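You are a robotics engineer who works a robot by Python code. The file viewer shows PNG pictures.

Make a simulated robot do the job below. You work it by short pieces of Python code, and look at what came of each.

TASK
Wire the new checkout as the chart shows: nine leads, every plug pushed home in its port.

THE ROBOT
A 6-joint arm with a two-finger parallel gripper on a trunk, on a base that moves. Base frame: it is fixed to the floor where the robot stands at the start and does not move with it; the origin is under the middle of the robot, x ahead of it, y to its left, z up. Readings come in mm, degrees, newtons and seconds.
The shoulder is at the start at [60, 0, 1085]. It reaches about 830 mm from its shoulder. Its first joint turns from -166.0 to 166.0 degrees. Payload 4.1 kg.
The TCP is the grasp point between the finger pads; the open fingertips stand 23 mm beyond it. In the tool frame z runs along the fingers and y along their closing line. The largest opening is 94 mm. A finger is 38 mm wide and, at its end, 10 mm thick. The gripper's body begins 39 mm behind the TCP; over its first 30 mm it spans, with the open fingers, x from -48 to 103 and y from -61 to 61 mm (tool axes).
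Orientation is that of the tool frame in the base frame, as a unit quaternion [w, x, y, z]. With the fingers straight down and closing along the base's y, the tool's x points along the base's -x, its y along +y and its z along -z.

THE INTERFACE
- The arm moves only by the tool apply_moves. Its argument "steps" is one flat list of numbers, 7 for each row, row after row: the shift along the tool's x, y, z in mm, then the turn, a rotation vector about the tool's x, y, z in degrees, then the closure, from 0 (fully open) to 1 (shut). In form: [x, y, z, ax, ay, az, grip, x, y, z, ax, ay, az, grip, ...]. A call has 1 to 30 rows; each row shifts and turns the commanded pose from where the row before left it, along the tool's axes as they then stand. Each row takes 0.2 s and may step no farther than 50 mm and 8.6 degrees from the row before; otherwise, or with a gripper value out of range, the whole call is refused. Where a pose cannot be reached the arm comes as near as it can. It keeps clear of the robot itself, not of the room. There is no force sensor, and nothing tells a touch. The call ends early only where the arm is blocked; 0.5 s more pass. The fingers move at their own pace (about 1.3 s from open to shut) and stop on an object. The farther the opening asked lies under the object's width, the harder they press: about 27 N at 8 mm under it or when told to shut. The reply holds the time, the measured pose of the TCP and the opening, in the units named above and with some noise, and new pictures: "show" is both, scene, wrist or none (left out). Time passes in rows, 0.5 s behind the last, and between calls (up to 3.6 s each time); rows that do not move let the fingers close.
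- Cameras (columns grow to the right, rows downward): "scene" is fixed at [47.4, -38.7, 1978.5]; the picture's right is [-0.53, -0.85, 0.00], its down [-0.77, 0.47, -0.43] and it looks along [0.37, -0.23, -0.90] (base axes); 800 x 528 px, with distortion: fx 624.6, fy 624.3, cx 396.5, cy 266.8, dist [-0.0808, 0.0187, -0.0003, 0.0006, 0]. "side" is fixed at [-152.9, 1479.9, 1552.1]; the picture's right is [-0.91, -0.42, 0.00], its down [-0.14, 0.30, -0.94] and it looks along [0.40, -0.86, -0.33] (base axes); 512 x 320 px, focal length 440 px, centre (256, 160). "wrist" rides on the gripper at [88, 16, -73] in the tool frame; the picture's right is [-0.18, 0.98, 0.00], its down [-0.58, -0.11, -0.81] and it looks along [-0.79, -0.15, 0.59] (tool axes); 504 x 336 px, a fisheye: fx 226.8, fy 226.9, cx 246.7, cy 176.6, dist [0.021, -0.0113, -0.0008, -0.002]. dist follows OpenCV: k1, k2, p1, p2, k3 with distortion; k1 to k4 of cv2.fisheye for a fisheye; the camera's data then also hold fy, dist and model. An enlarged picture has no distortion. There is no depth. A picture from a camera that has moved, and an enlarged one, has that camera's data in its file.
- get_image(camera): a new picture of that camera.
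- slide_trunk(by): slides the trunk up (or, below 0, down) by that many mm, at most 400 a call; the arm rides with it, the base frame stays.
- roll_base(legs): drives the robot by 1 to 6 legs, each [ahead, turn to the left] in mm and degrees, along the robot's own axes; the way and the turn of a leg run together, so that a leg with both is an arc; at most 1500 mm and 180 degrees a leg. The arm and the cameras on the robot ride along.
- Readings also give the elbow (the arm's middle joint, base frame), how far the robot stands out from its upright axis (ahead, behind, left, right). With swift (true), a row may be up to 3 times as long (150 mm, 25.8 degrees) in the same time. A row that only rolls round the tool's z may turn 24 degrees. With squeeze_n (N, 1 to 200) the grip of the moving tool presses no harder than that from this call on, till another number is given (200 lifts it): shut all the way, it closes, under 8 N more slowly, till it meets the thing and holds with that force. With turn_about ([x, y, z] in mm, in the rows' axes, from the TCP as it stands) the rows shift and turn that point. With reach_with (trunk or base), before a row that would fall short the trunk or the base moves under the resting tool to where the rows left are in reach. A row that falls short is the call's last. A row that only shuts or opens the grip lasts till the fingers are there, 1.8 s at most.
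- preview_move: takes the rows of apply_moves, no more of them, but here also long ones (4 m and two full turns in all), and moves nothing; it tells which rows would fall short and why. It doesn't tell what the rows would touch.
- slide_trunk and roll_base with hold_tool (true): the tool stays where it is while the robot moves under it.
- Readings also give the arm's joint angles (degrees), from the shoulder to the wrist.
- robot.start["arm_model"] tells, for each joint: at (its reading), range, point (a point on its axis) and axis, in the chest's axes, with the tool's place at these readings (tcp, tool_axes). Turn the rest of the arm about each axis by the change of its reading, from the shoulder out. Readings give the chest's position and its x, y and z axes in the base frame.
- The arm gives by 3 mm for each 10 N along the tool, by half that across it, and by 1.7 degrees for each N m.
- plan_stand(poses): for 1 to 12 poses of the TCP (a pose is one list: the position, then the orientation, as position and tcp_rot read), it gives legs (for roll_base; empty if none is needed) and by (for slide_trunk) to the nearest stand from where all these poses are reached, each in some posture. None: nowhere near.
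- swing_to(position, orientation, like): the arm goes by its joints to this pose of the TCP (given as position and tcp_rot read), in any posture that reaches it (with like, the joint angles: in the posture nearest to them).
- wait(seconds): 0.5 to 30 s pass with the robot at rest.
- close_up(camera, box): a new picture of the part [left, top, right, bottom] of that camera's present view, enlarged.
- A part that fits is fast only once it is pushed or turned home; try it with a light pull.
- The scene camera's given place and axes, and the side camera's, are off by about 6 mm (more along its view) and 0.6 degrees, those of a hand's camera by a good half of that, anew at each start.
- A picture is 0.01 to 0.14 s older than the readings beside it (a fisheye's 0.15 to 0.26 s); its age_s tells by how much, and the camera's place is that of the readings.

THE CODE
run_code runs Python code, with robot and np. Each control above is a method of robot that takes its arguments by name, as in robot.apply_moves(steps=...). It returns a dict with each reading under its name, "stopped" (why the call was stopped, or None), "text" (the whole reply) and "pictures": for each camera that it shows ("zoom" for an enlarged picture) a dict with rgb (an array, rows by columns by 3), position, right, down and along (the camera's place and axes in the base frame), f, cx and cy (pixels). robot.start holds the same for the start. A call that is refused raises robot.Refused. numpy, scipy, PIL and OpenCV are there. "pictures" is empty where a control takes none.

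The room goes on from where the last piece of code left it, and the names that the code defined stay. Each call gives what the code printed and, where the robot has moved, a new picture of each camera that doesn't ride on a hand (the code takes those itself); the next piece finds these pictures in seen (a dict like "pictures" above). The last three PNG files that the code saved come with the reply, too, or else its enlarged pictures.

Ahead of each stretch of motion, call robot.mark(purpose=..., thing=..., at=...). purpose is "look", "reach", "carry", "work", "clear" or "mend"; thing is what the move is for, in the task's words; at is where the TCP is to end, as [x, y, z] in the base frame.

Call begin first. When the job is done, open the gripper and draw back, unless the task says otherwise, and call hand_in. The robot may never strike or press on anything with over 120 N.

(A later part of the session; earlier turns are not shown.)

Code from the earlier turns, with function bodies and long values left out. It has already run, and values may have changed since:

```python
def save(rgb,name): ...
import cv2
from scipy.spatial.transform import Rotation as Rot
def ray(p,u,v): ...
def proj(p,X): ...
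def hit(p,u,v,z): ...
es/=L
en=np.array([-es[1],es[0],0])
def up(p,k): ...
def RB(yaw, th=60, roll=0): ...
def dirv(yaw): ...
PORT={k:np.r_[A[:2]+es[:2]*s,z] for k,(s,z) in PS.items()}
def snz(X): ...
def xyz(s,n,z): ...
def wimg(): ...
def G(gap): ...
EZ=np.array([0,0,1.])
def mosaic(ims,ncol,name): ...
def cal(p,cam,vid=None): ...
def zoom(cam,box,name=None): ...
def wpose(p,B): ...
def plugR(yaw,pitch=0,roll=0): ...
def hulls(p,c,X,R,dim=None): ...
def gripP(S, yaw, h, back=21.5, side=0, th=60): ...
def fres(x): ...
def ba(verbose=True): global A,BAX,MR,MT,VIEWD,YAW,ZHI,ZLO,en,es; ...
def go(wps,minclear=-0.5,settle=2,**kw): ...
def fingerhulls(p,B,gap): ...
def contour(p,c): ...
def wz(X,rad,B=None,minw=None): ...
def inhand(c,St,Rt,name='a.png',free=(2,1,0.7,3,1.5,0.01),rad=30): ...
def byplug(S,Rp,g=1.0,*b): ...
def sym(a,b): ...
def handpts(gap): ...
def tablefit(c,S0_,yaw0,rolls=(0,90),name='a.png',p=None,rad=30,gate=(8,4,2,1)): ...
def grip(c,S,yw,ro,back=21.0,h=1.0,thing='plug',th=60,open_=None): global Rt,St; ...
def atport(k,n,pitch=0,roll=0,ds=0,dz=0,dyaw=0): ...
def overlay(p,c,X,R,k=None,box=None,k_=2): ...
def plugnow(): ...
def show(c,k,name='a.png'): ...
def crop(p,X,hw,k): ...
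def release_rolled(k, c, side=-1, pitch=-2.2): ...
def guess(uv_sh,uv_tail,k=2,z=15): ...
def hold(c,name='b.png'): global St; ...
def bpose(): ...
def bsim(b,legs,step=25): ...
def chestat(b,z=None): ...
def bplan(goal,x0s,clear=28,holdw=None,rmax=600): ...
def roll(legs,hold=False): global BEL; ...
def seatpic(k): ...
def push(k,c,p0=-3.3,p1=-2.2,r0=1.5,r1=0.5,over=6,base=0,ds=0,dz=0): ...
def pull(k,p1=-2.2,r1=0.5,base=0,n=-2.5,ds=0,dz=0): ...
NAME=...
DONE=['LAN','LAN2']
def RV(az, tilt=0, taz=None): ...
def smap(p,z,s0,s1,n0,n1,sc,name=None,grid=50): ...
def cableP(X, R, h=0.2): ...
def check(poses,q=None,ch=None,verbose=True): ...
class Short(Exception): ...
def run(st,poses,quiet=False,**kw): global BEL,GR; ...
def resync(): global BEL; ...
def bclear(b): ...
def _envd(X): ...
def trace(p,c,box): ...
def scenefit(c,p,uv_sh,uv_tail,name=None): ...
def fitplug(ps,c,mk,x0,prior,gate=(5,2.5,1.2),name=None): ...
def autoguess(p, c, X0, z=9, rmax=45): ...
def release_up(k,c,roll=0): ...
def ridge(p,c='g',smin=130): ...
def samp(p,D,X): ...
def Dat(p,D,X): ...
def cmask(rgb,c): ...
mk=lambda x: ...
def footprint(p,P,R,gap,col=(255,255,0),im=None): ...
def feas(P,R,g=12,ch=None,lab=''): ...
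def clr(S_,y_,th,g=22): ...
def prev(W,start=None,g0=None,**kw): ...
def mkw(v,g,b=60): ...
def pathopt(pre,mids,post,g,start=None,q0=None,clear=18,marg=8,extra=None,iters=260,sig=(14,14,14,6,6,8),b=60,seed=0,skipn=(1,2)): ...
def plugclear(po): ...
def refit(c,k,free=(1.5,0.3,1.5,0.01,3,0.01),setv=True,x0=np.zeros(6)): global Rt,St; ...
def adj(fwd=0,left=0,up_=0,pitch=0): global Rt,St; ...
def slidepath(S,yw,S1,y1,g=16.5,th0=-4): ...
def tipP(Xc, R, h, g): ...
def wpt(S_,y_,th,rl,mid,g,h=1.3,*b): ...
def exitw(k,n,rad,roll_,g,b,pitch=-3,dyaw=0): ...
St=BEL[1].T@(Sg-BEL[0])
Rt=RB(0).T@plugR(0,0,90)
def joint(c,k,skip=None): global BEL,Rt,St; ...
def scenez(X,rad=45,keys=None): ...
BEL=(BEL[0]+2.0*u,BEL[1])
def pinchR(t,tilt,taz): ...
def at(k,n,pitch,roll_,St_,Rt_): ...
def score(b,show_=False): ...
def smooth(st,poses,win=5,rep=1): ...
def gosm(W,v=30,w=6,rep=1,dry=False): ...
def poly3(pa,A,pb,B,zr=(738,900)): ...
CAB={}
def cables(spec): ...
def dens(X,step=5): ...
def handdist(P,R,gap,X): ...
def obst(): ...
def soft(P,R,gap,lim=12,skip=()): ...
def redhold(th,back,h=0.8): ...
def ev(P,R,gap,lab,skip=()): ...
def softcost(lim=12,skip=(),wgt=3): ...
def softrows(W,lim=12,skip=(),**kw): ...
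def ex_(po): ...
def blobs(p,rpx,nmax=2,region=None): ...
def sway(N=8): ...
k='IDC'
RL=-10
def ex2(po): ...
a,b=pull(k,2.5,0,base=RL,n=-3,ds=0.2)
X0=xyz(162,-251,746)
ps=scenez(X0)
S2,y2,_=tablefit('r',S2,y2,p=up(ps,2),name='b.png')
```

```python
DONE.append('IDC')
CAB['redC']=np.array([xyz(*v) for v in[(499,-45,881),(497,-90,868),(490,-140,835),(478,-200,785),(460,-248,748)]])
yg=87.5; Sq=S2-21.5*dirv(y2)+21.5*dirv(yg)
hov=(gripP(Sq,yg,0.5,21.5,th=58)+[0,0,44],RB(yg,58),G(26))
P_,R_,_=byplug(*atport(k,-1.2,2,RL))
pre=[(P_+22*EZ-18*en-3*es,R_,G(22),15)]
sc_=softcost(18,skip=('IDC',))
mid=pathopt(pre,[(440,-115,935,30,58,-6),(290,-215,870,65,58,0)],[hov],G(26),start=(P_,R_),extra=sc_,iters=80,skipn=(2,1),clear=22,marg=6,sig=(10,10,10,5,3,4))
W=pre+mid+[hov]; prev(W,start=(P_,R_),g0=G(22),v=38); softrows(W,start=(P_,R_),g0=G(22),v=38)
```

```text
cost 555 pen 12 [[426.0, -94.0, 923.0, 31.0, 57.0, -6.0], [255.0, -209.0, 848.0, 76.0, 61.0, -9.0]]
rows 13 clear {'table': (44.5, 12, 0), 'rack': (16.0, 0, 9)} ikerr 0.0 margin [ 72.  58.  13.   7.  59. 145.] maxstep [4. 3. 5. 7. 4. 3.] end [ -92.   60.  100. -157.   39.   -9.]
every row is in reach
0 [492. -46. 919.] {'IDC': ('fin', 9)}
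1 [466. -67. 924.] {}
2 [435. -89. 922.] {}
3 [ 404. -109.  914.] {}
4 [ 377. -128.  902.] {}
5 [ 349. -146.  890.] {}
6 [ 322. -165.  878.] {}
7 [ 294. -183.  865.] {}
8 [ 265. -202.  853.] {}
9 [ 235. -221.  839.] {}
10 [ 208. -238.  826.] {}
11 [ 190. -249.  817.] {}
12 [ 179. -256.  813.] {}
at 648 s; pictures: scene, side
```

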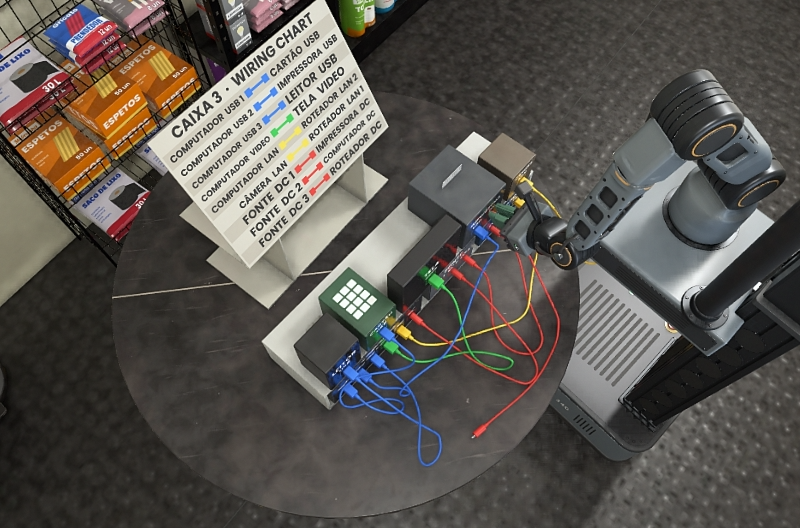

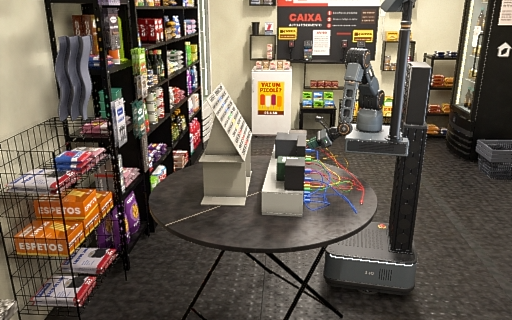

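```python
pre=[(P_+28*EZ-20*en-4*es,R_,G(22),12)]
W=pre+[mkw([426,-100,928,31,57,-6],G(26)),mkw([255,-212,852,74,59,-3],G(26)),hov]
robot.mark(purpose='clear',thing='let go of the plug in '+NAME[k],at=list(pre[0][0]))
run(BEL,[(P_,R_,G(14)),(P_,R_,G(22))],quiet=True)
robot.mark(purpose='reach',thing='last red lead, second plug',at=list(hov[0]))
go(W,v=38,v0=11,minclear=-1); resync()
S,yw,ro=tablefit('r',S2,y2); print(snz(S),yw)
save(wimg()['rgb'],'b.png'); save(seatpic('IDC'),'c.png')
```

```text
rows 13 clear {'table': (44.5, 12, 0), 'rack': (12.9, 0, 9)} ikerr 0.0 margin [ 72.  58.  13.   7.  59. 143.] maxstep [4. 4. 6. 7. 3. 3.] end [ -92.   60.  100. -157.   39.   -9.]
aim [ 172.62 -321.07  812.5 ] off [-1.96 -0.31  3.33] rot 0.31 gap 25.4 q [ -92.1   59.3  100.4 -156.5   39.2   -9.5] t 651.9
roll 0 [ 170.01 -290.9    98.5 ] err 0.10 258
[ 149.47 -248.77  746.2 ] 98.49756818109337
at 652 s; pictures: scene, side, a.png, b.png, c.png
```

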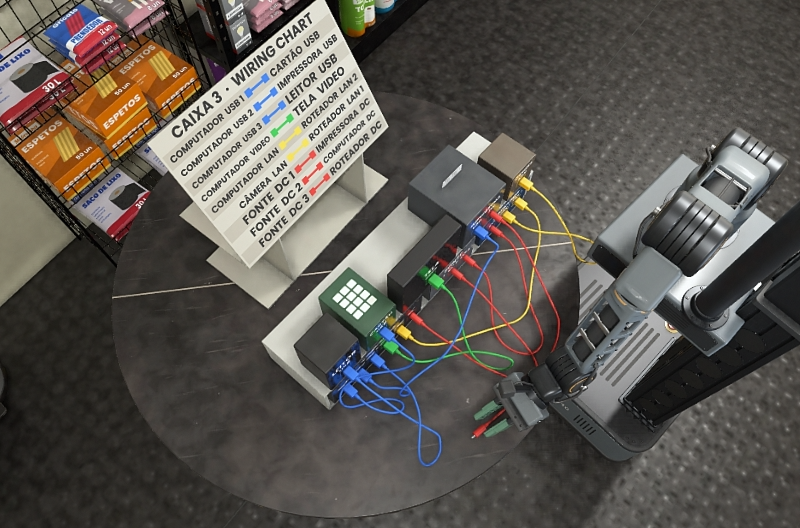

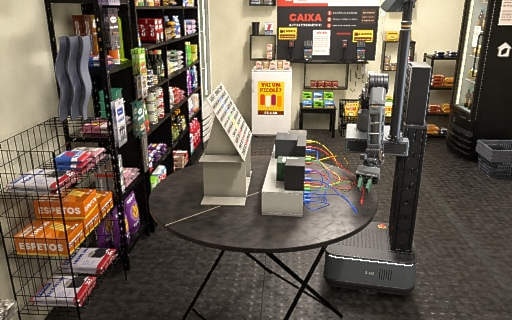

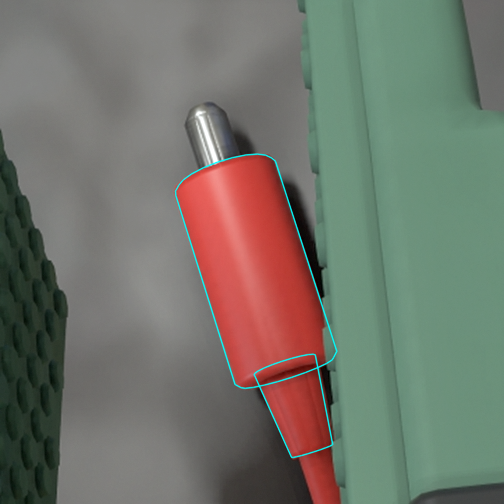

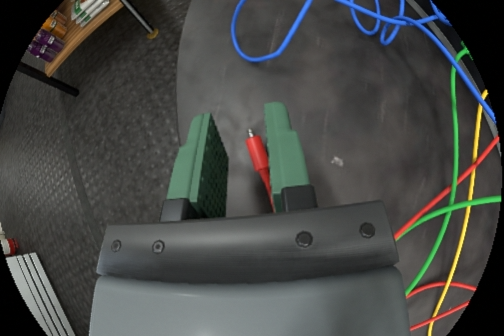

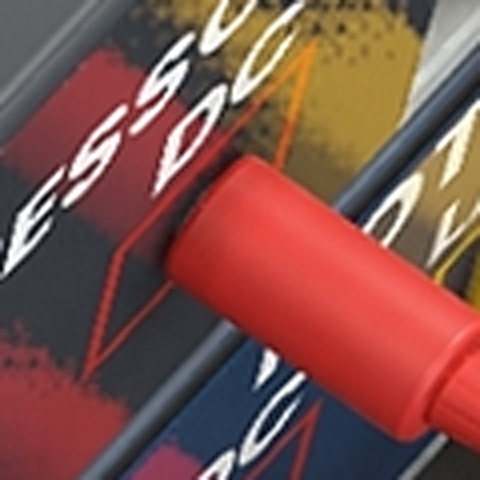

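```python
yg=88; Sq=S-21.5*dirv(yw)+21.5*dirv(yg)
grip('r',Sq,yg,0,back=21.3,h=0.5,thing='last red lead, second plug',th=58,open_=23)
hold('r'); St[1]=0; print(RB(0,58)@St)
k='DC1'
for ro_ in(0,10,15,20,28):
    ev(*byplug(*atport(k,0,2,ro_))[:2],13,'roll %d'%ro_)
RL=16
pre=[(BEL[0]+[0,0,45]+8*es,BEL[1],1.0,30)]
post=[byplug(*atport(k,-115,1,RL,dz=14,ds=2),1.0,45),byplug(*atport(k,-55,1,RL,dz=2),1.0,20),byplug(*atport(k,-16,1.0,RL))]
sc_=softcost(12,skip=('blue','redC'))
def ex2(po):
    X=po[0]+po[1]@St; R_=po[1]@Rt; pts=np.array([X+R_[:,0]*t for t in(9,-10,-30)]); O=np.vstack([o[0] for o in obst().values()])
    d=np.linalg.norm(pts[:,None]-O[None],axis=2).min(); return sc_(po)+3*max(0,22-d)
mid=pathopt(pre,[(265,-250,850,58,58,5),(340,-215,848,28,58,12)],post,1.0,extra=ex2,iters=120,skipn=(2,3),clear=16,marg=5,sig=(8,8,8,5,3,4))
W=pre+mid+post; prev(W,v=28,v0=12,v1=6); softrows(W,v=28,v0=12,v1=6)
```

```text
rows 6 clear {'table': (0.5, 5, 0)} ikerr 0.0 margin [ 72.  51.  47.   5.  74. 163.] maxstep [0. 2. 1. 1. 0. 1.] end [ -92.   67.   96. -159.   41.   -7.]
aim [ 172.87 -321.39  768.5 ] off [ 1.72 -0.12 -0.  ] rot 0.35 gap 22.6 q [ -91.2   66.8   95.7 -160.2   41.1   -6.7] t 653.5
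aim [ 172.87 -321.39  768.5 ] off [ 2.05 -0.48  0.37] rot 0.39 gap 11.6 q [ -91.2   66.8   95.8 -160.3   41.3   -6.7] t 654.3
in hand: fwd,left,up,yaw,pitch,roll [ 1.24  0.21  0.09  0.    0.   -0.  ] err 0.25 170 shoulder [ 32.73   0.21 -21.13]
[ 31.98   0.   -22.26]
roll 0 [-76  61  99 -97  55 -23] m 48 {'rack': 3} {'blue': ('body', -29), 'green': ('body', -7), 'red': ('body', 7)}
roll 10 [ -75   60  103 -107   54   -7] m 44 {'table': 40, 'rack': 3} {'blue': ('body', -28), 'green': ('body', 4), 'red': ('body', 3)}
roll 15 [ -74   60  105 -111   54    1] m 42 {'table': 38, 'rack': 3} {'blue': ('body', -27), 'green': ('body', 10), 'red': ('body', 1)}
roll 20 [ -74   60  106 -116   55    9] m 41 {'table': 37, 'rack': 3} {'blue': ('body', -25), 'red': ('body', -1), 'DC2': ('fin', 12)}
roll 28 [ -73   60  108 -124   57   21] m 39 {'table': 35, 'rack': 3} {'blue': ('body', -23), 'red': ('body', -4), 'DC2': ('fin', 8)}
cost 607 pen 61 [[265.0, -204.0, 842.0, 55.0, 58.0, 6.0], [289.0, -185.0, 836.0, 49.0, 58.0, 8.0]]
rows 16 clear {'table': (17.7, 0, 0), 'rack': (18.8, 15, 35)} ikerr 0.0 margin [ 71.  54.  32.   5.  58. 164.] maxstep [4. 5. 4. 8. 2. 3.] end [ -76.   59.  106. -111.   54.    3.]
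every row is in reach
0 [ 182. -255.  786.] {}
1 [ 190. -253.  811.] {}
2 [ 207. -242.  821.] {}
3 [ 225. -231.  827.] {}
4 [ 242. -219.  834.] {}
5 [ 259. -208.  840.] {}
6 [ 281. -191.  838.] {}
7 [ 299. -179.  834.] {}
8 [ 313. -170.  831.] {}
9 [ 327. -161.  829.] {}
10 [ 341. -152.  826.] {}
11 [ 349. -128.  820.] {'red': ('fin', 11)}
12 [ 348. -101.  814.] {'blue': ('fin', 7), 'red': ('fin', 10)}
13 [348. -76. 811.] {'blue': ('fin', -1), 'red': ('body', 4)}
14 [348. -58. 810.] {'blue': ('body', -7), 'green': ('body', 12), 'red': ('body', -1)}
15 [348. -48. 810.] {'blue': ('body', -15), 'green': ('body', 11), 'red': ('body', 0)}
at 654 s; pictures: scene, side, b.png
```

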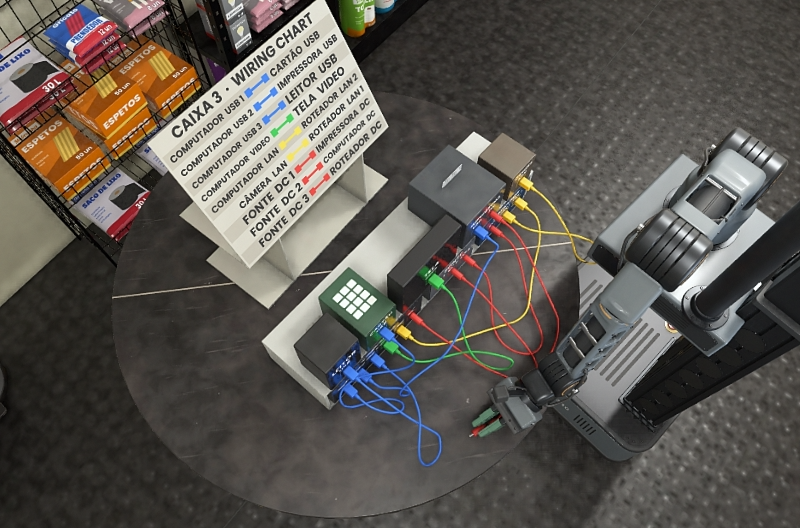

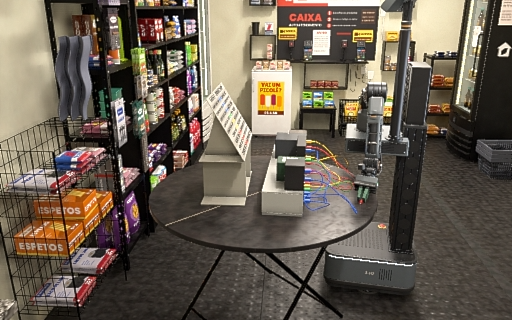

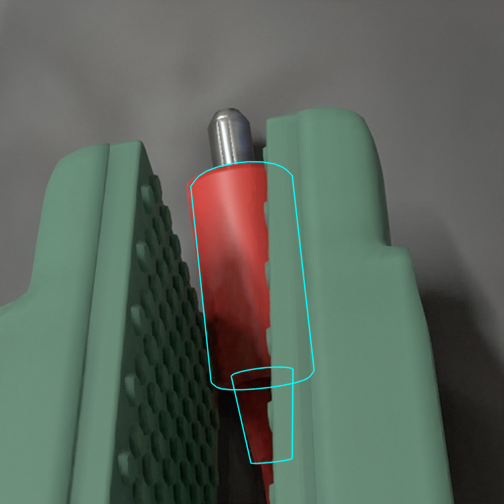

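```python
def ovl(p,names,off=(0,0),sc=1):
    im=cv2.resize(p['rgb'],None,fx=sc,fy=sc,interpolation=cv2.INTER_CUBIC).copy()
    for n_ in names:
        for u,v in proj(p,CAB[n_])+off: cv2.circle(im,(int(u*sc),int(v*sc)),3,(255,255,255),1)
    return im
pa=cal(zoom('scene',[370,170,610,400]),'scene'); pb=cal(zoom('side',[295,135,385,215]),'side')
save(ovl(pa,['blue','green','red']),'a.png'); save(ovl(pb,['blue','green','red'],(2,-3),2),'b.png')
```

```text
at 654 s; pictures: a.png, b.png
```

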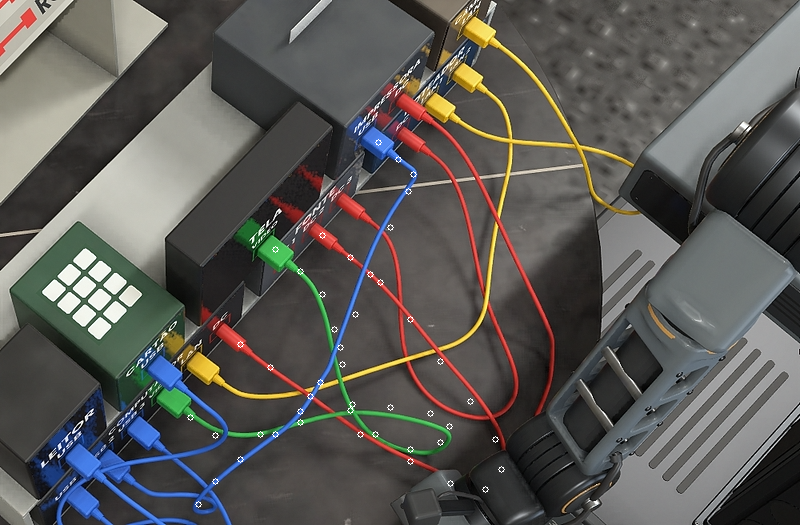

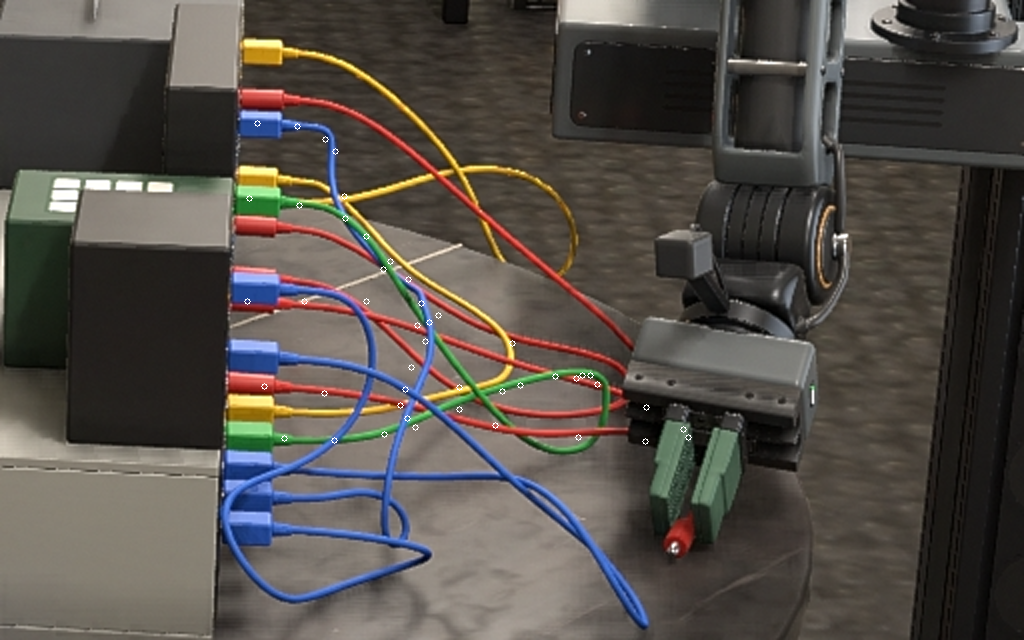

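```python
pf=wpose(wimg(),BEL); im=cv2.resize(pf['rgb'],None,fx=3,fy=3,interpolation=cv2.INTER_CUBIC).copy()
for u0,v0 in [(390,228),(369,275),(353,315),(338,348),(319,383),(299,412),(274,435)]:
    o,d=ray(pa,u0,v0)
    for z,col in((815,(255,0,0)),(830,(255,255,0)),(845,(255,255,255)),(860,(0,255,255))):
        u,v=proj(pf,o+d*(z-o[2])/d[2])[0]; cv2.circle(im,(int(u*3+1),int(v*3+1)),3,col,-1)
save(im[:800,800:],'a.png')
Db=ridge(pa,'b'); print([np.round(snz(hit(pa,u0,v0,830))).tolist() for u0,v0 in [(390,228),(369,275),(353,315),(338,348)]])
```

```text
[[412.0, -64.0, 830.0], [362.0, -78.0, 830.0], [322.0, -91.0, 830.0], [289.0, -101.0, 830.0]]
at 654 s; pictures: a.png
```

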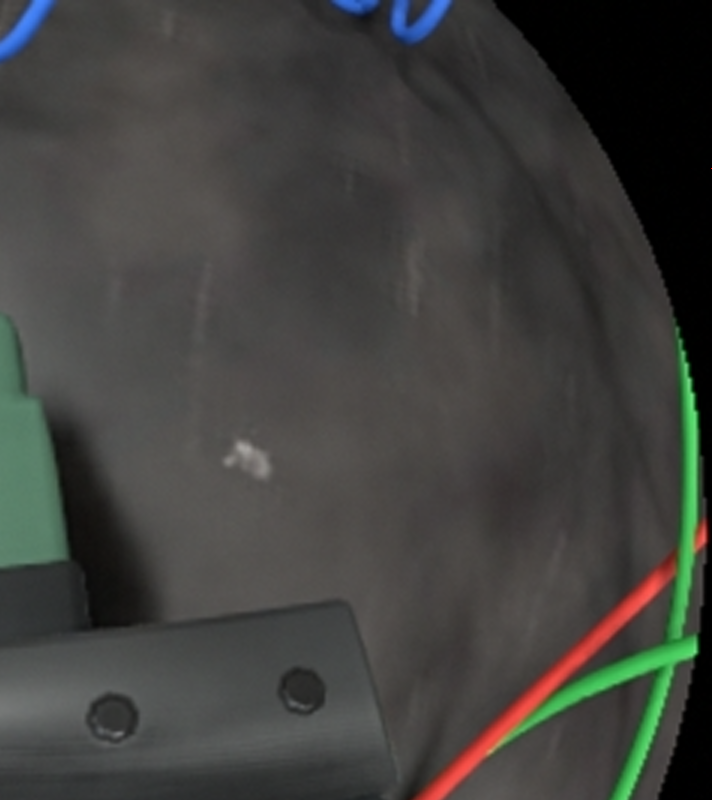

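```python
post=[byplug(*atport(k,-138,1,RL-3,dz=16,ds=-12,dyaw=8),1.0,30),byplug(*atport(k,-98,1,RL,dz=0,ds=-5),1.0,20),byplug(*atport(k,-16,1.0,RL))]
W=pre+[mkw([262,-222,845,56,58,6],1.0)]+post
softrows(W,v=26,v0=12,v1=6)
robot.mark(purpose='carry',thing='red plug to '+NAME[k],at=list(W[-1][0]))
go(W,v=26,v0=12,v1=6,settle=3); resync()
show('r',k); save(wimg()['rgb'],'c.png')
pb=cal(zoom('side',[295,135,385,215]),'side'); save(cv2.resize(pb['rgb'],None,fx=2,fy=2,interpolation=cv2.INTER_CUBIC),'b.png')
```

```text
0 [ 182. -255.  784.] {}
1 [ 188. -255.  807.] {}
2 [ 203. -248.  820.] {}
3 [ 219. -241.  827.] {}
4 [ 236. -234.  834.] {}
5 [ 252. -226.  839.] {}
6 [ 269. -216.  841.] {}
7 [ 287. -205.  839.] {}
8 [ 305. -193.  835.] {}
9 [ 323. -181.  830.] {}
10 [ 338. -165.  824.] {}
11 [ 342. -143.  815.] {}
12 [ 343. -119.  810.] {'red': ('fin', 10)}
13 [345. -95. 810.] {'blue': ('fin', 8), 'red': ('body', 8)}
14 [346. -73. 810.] {'blue': ('fin', -2), 'red': ('body', 2)}
15 [347. -57. 810.] {'blue': ('body', -8), 'green': ('body', 11), 'red': ('body', -1)}
16 [348. -48. 810.] {'blue': ('body', -15), 'green': ('body', 11), 'red': ('body', 0)}
rows 17 clear {'table': (16.3, 0, 0), 'rack': (18.8, 16, 35)} ikerr 0.0 margin [ 69.  54.  32.   5.  58. 163.] maxstep [4. 4. 4. 8. 2. 3.] end [ -76.   59.  106. -111.   54.    3.]
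aim [ 421.6  -418.16  809.75] off [ 1.86  0.52 -1.82] rot 0.30 gap 11.6 q [ -75.6   59.2  106.2 -111.4   53.9    2.9] t 658.4
shoulder from port s,n,z [ -0.26 -14.6   -2.42] scene reg [[9, 9]]
at 658 s; pictures: scene, side, a.png, c.png, b.png
```

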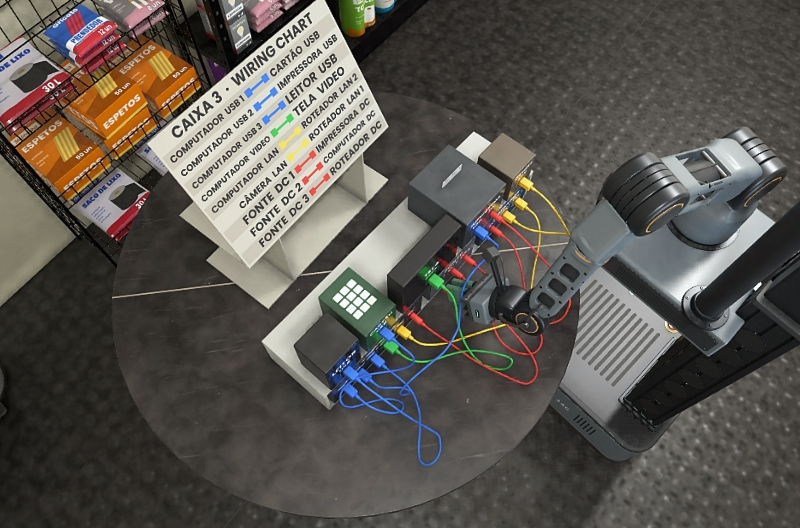

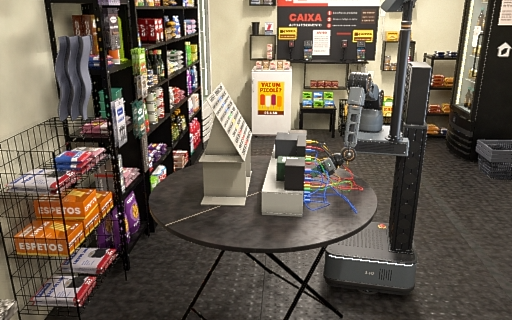

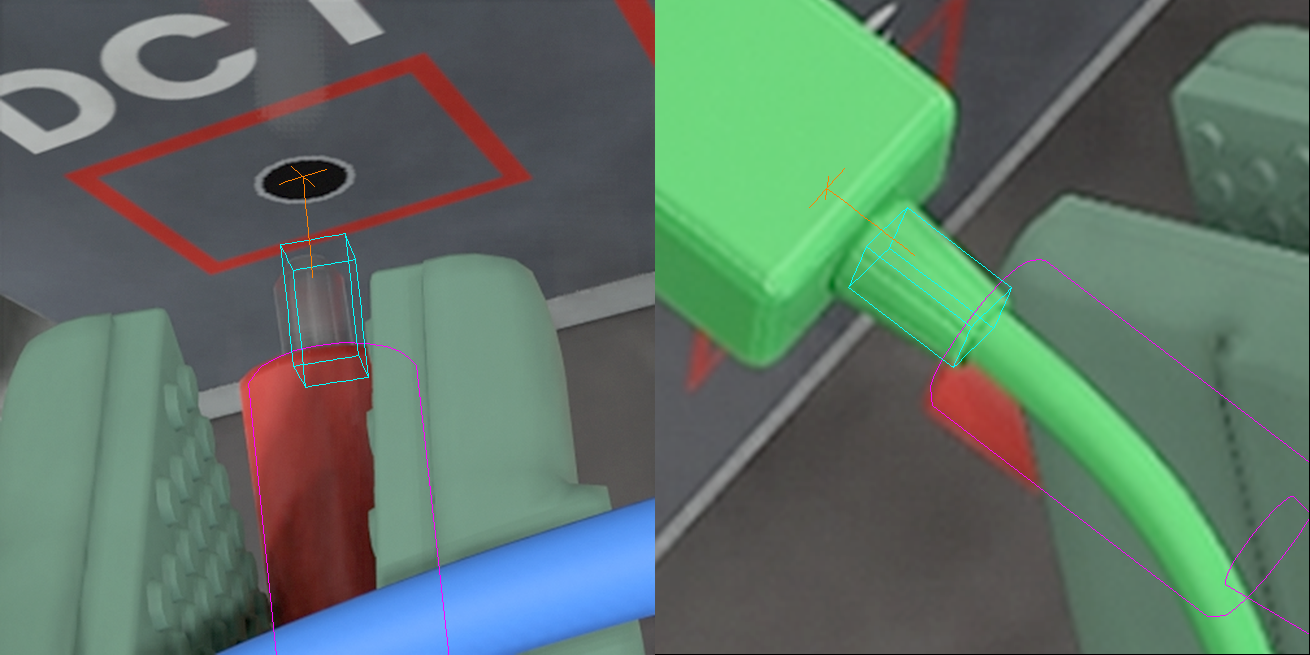

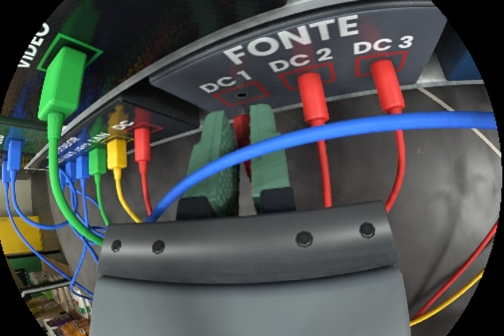

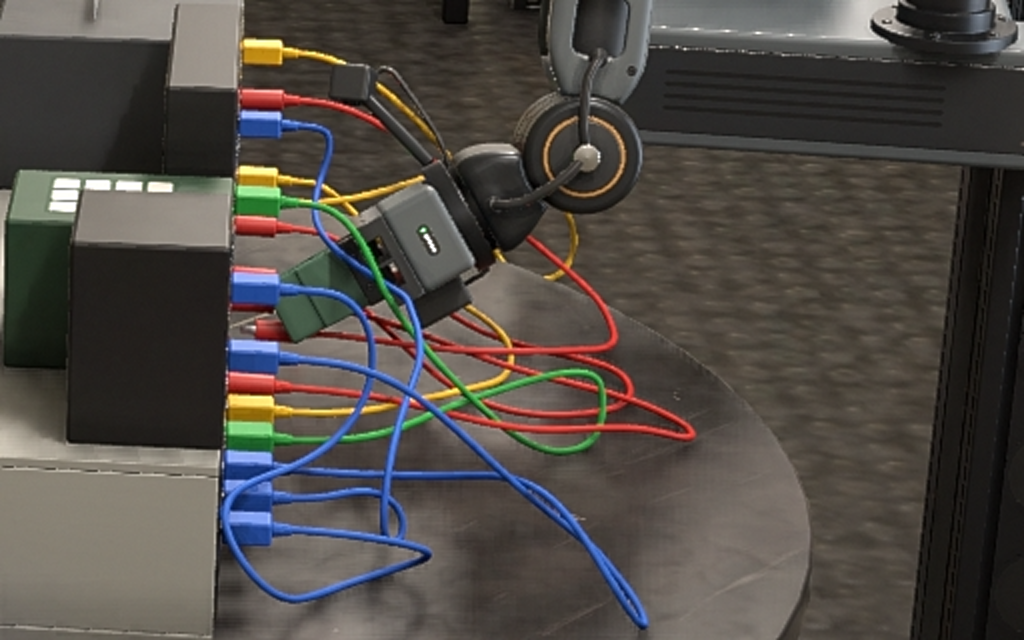

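```python
keep=(BEL,St.copy(),Rt.copy())
refit('r',k,free=(1.0,0.7,0.7,4,3,0.01)); show('r',k)
print(RB(0,58)@St, Rot.from_matrix(RB(0,58)@Rt).as_euler('ZYX',degrees=True))
ims=[cal(zoom('side',[296,157,336,187]),'side') for i in range(3)]; pz=ims[0]; pz['rgb']=np.mean([p['rgb'] for p in ims],0).astype(np.uint8)
sc=3; im=cv2.resize(pz['rgb'],None,fx=sc,fy=sc,interpolation=cv2.INTER_CUBIC).copy()
def drawp(X,R,col):
    for H in hulls(pz,'r',X,R,None): cv2.polylines(im,[np.round((np.array(H).reshape(-1,2)+0.5)*sc).astype(np.int32)],True,col,1,cv2.LINE_AA)
for k_ in['CDC','RDC','DC2','DC3']: drawp(PORT[k_],plugR(YAW),(255,255,0))
drawp(*plugnow(),(255,0,255)); save(im,'b.png')
```

```text
refit fwd,left,up,yaw,pitch,roll [ 0.14  0.77 -0.22  1.5   1.05  0.  ] err 0.09 195
shoulder from port s,n,z [ -1.07 -14.47  -2.42] scene reg [[9, 9]]
[ 32.11   0.77 -22.48] [ 1.5  -1.05  0.05]
at 658 s; pictures: a.png, b.png
```

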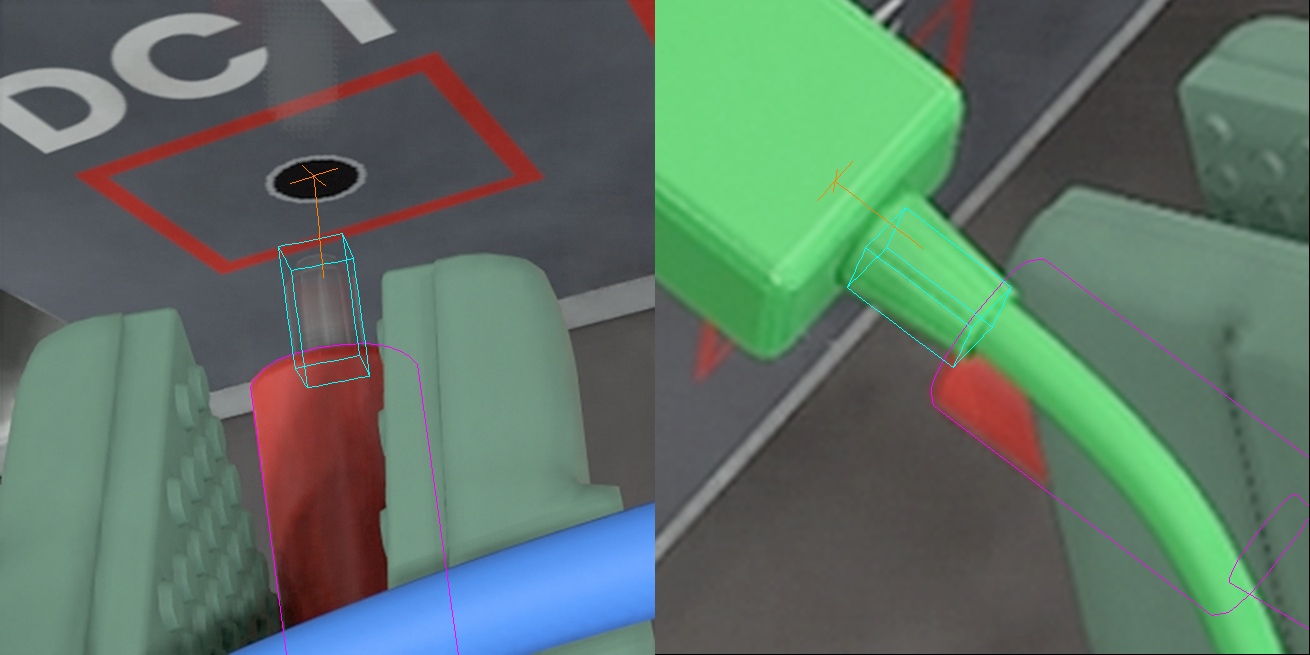

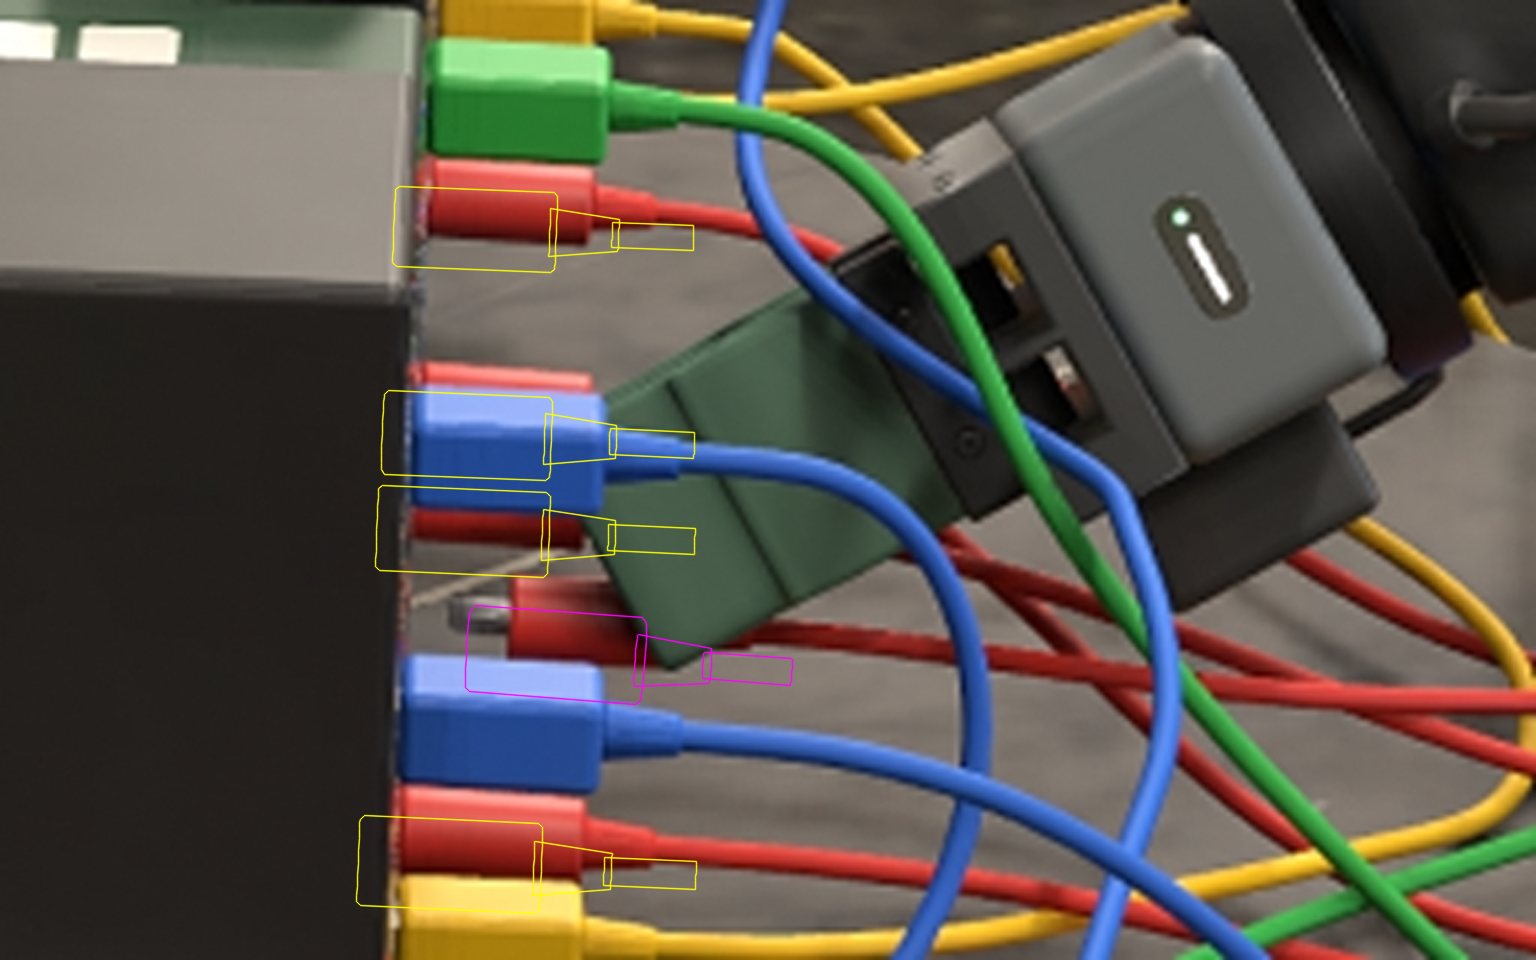

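```python
a,b=push(k,'r',1.0,1.5,0,0,over=6,base=RL)
ims=[cal(zoom('side',[296,157,336,187]),'side') for i in range(2)]; c_=np.mean([p['rgb'] for p in ims],0).astype(np.uint8)
mosaic([a,b],2,'a.png'); save(cv2.resize(c_,None,fx=2,fy=2,interpolation=cv2.INTER_CUBIC),'b.png'); save(wimg()['rgb'],'c.png')
```

```text
rows 8 clear {'table': (39.6, 0, 27), 'rack': (-3.5, 7, 9)} ikerr 0.0 margin [ 89.  59.  41.  53.  62. 170.] maxstep [0. 0. 0. 1. 1. 1.] end [ -73.   59.  104. -111.   52.    1.]
aim [ 442.65 -411.52  810.24] off [-4.81 -1.87  2.59] rot 0.69 gap 11.5 q [ -73.3   58.5  105.  -110.7   51.5    0.7] t 660.5
lag s,n,z -1.1392341015568639 -6.527914498719441 1.3585343604399895
at 661 s; pictures: scene, side, a.png, b.png, c.png
```

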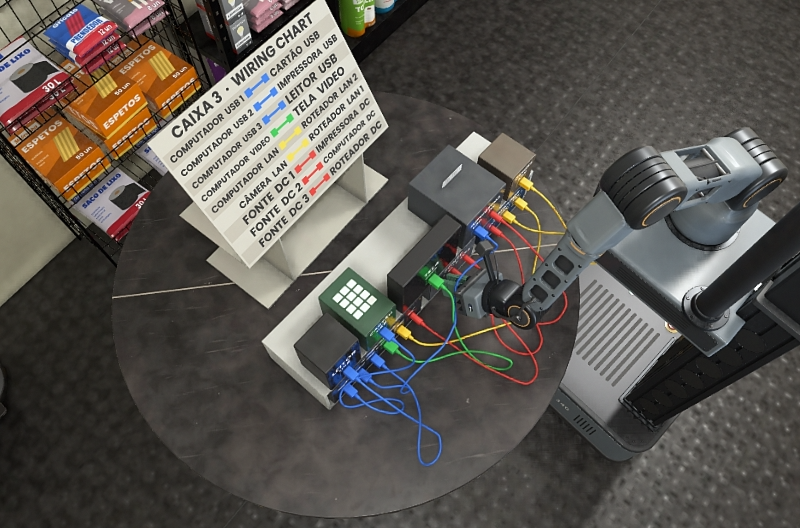

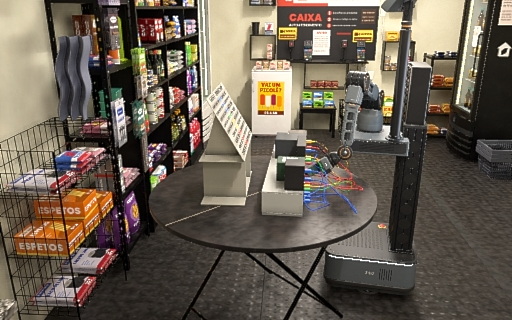

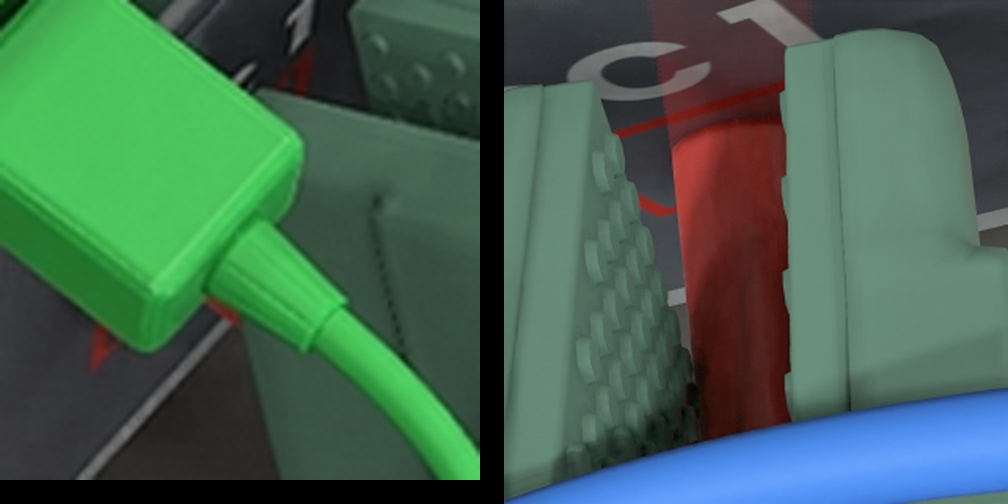

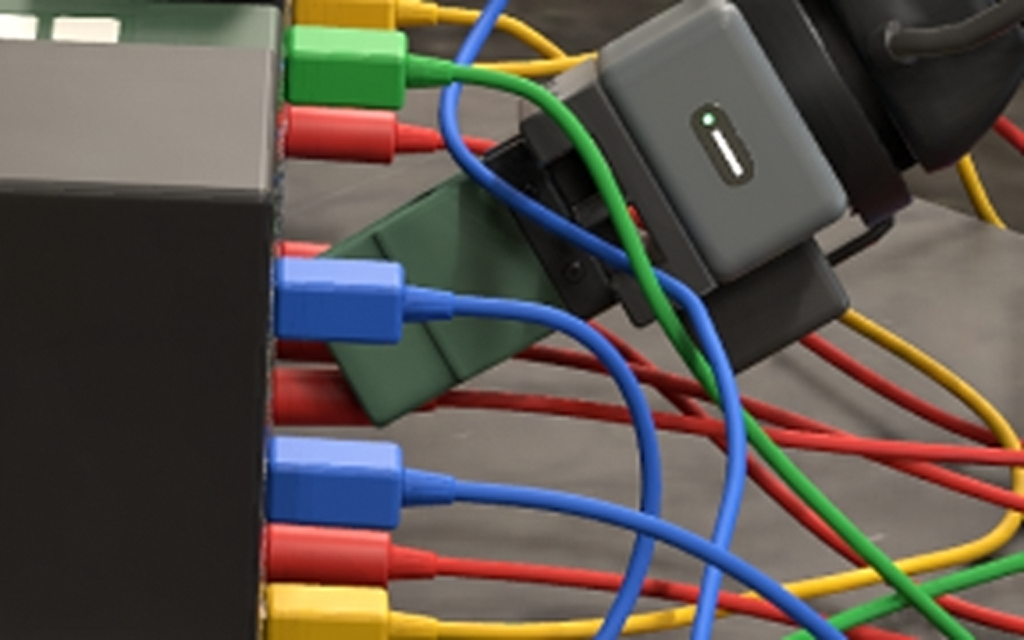

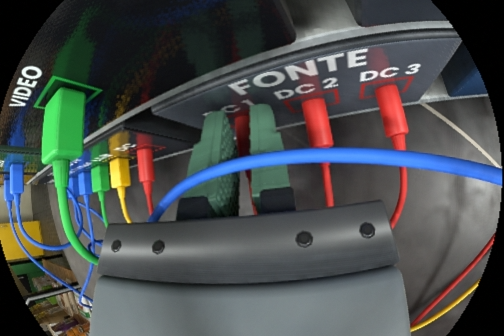

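```python
a,b=pull(k,1.5,0,base=RL,n=-3)
ims=[cal(zoom('side',[296,157,336,187]),'side') for i in range(2)]; c2=np.mean([p['rgb'] for p in ims],0).astype(np.uint8)
mosaic([a,b],2,'a.png'); save(cv2.resize(c2,None,fx=2,fy=2,interpolation=cv2.INTER_CUBIC),'b.png')
```

```text
rows 4 clear {'table': (40.6, 3, 27), 'rack': (-0.9, 0, 9)} ikerr 0.0 margin [ 90.  59.  42.  53.  62. 171.] maxstep [0. 0. 0. 0. 0. 0.] end [ -74.   59.  105. -110.   53.    1.]
aim [ 434.09 -414.28  810.24] off [3.83 1.12 0.98] rot 0.42 gap 11.5 q [ -74.    59.   104.7 -110.    52.8    0.9] t 661.8
came back by -0.8597866576994482
at 662 s; pictures: scene, side, a.png, b.png
```

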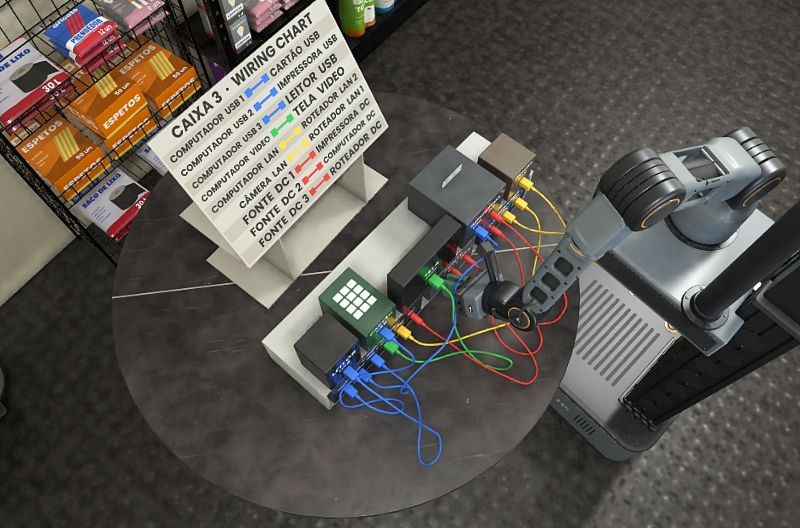

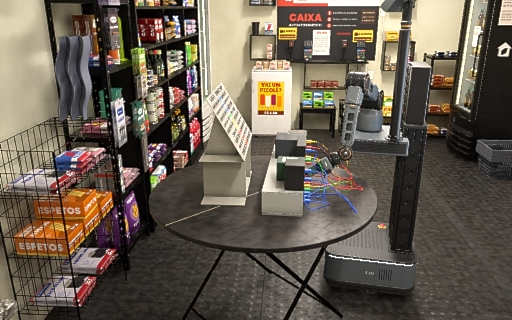

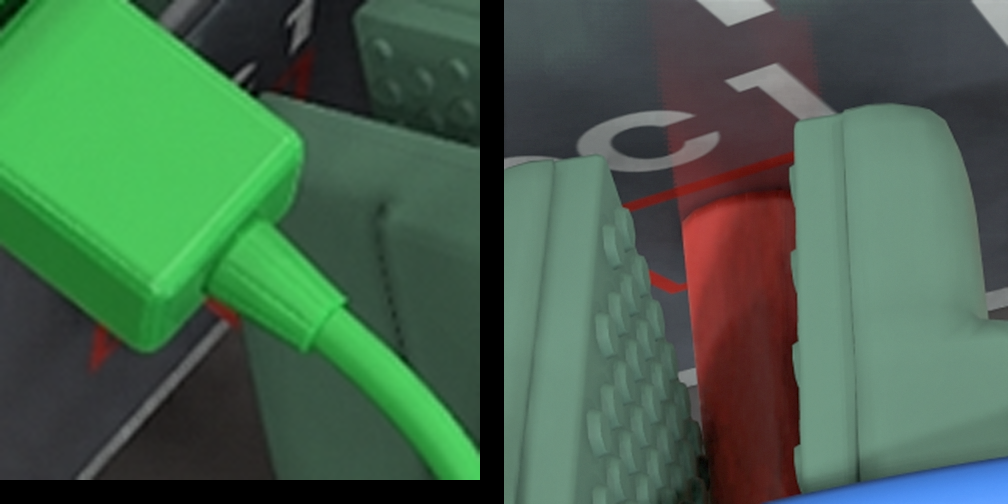

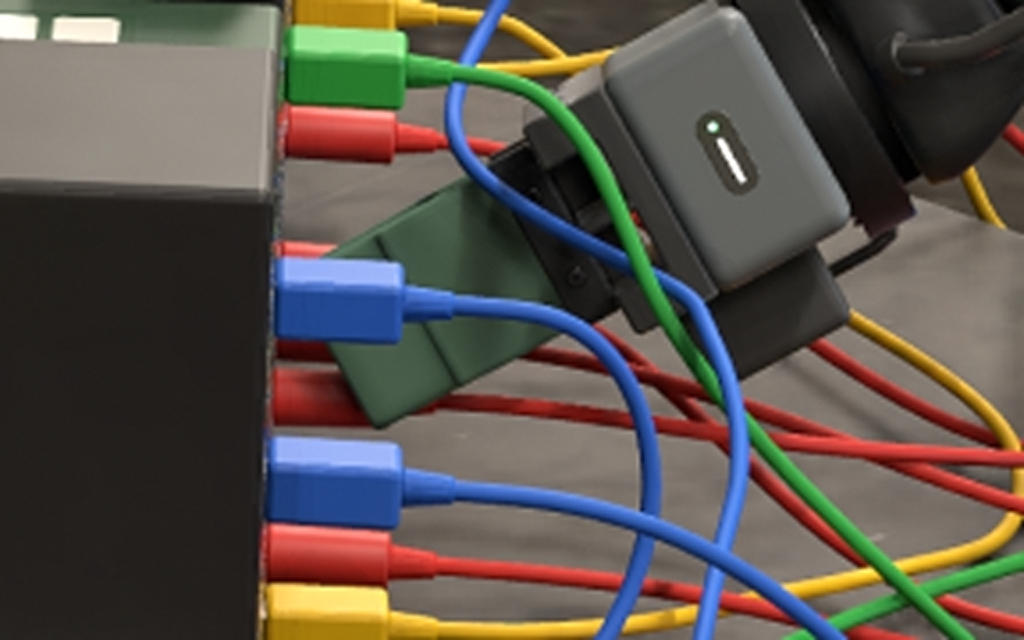

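```python
DONE.append('DC1')
P_,R_,_=byplug(*atport(k,-1.2,1.5,RL))
W=[(P_+9*EZ-26*en+2*es,R_,G(22),12),(P_+13*EZ-105*en+2*es,RB(YAW,59,12),G(22),25),(xyz(352,-195,885),RB(YAW,64,5),G(40),50),(xyz(355,-225,985),RB(YAW,72,0),0.0)]
softrows(W,start=(P_,R_),g0=G(22),v=34,v0=11)
robot.mark(purpose='clear',thing='let go of the plug in '+NAME[k]+' and draw back',at=list(W[-1][0]))
run(BEL,[(P_,R_,G(14)),(P_,R_,G(22))],quiet=True)
go(W,v=34,v0=11,minclear=-1,settle=3); resync()
save(cv2.resize(wimg()['rgb'],None,fx=2,fy=2,interpolation=cv2.INTER_CUBIC),'a.png')
pa=cal(zoom('scene',[310,150,620,480]),'scene'); save(cv2.resize(pa['rgb'],None,fx=2,fy=2,interpolation=cv2.INTER_CUBIC),'b.png')
pb=cal(zoom('side',[290,130,380,215]),'side'); save(cv2.resize(pb['rgb'],None,fx=3,fy=3,interpolation=cv2.INTER_CUBIC),'c.png')
```

```text
0 [349. -49. 815.] {'blue': ('body', -13), 'green': ('body', 10), 'red': ('body', 4), 'DC2': ('fin', 10), 'DC1': ('fin', 7)}
1 [350. -75. 820.] {'blue': ('fin', -8), 'red': ('fin', 5)}
2 [ 350. -107.  822.] {'blue': ('fin', 1), 'red': ('fin', 4)}
3 [ 350. -137.  828.] {'red': ('fin', 1)}
4 [ 351. -161.  848.] {}
5 [ 352. -181.  872.] {}
6 [ 352. -197.  899.] {}
7 [ 353. -208.  929.] {}
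8 [ 354. -216.  955.] {}
9 [ 355. -222.  974.] {}
10 [ 355. -225.  985.] {}
rows 11 clear {'table': (42.8, 0, 27), 'rack': (18.6, 0, 9)} ikerr 0.0 margin [ 60.  60.  32.  56.  37. 143.] maxstep [5. 4. 2. 6. 4. 5.] end [-104.   36.  115.  -74.   78.  -29.]
aim [ 255.68 -479.23  985.  ] off [ 1.97 -0.36  2.97] rot 0.45 gap 93.9 q [-103.4   35.1  115.7  -74.2   78.2  -29.3] t 666.0
at 666 s; pictures: scene, side, a.png, b.png, c.png
```

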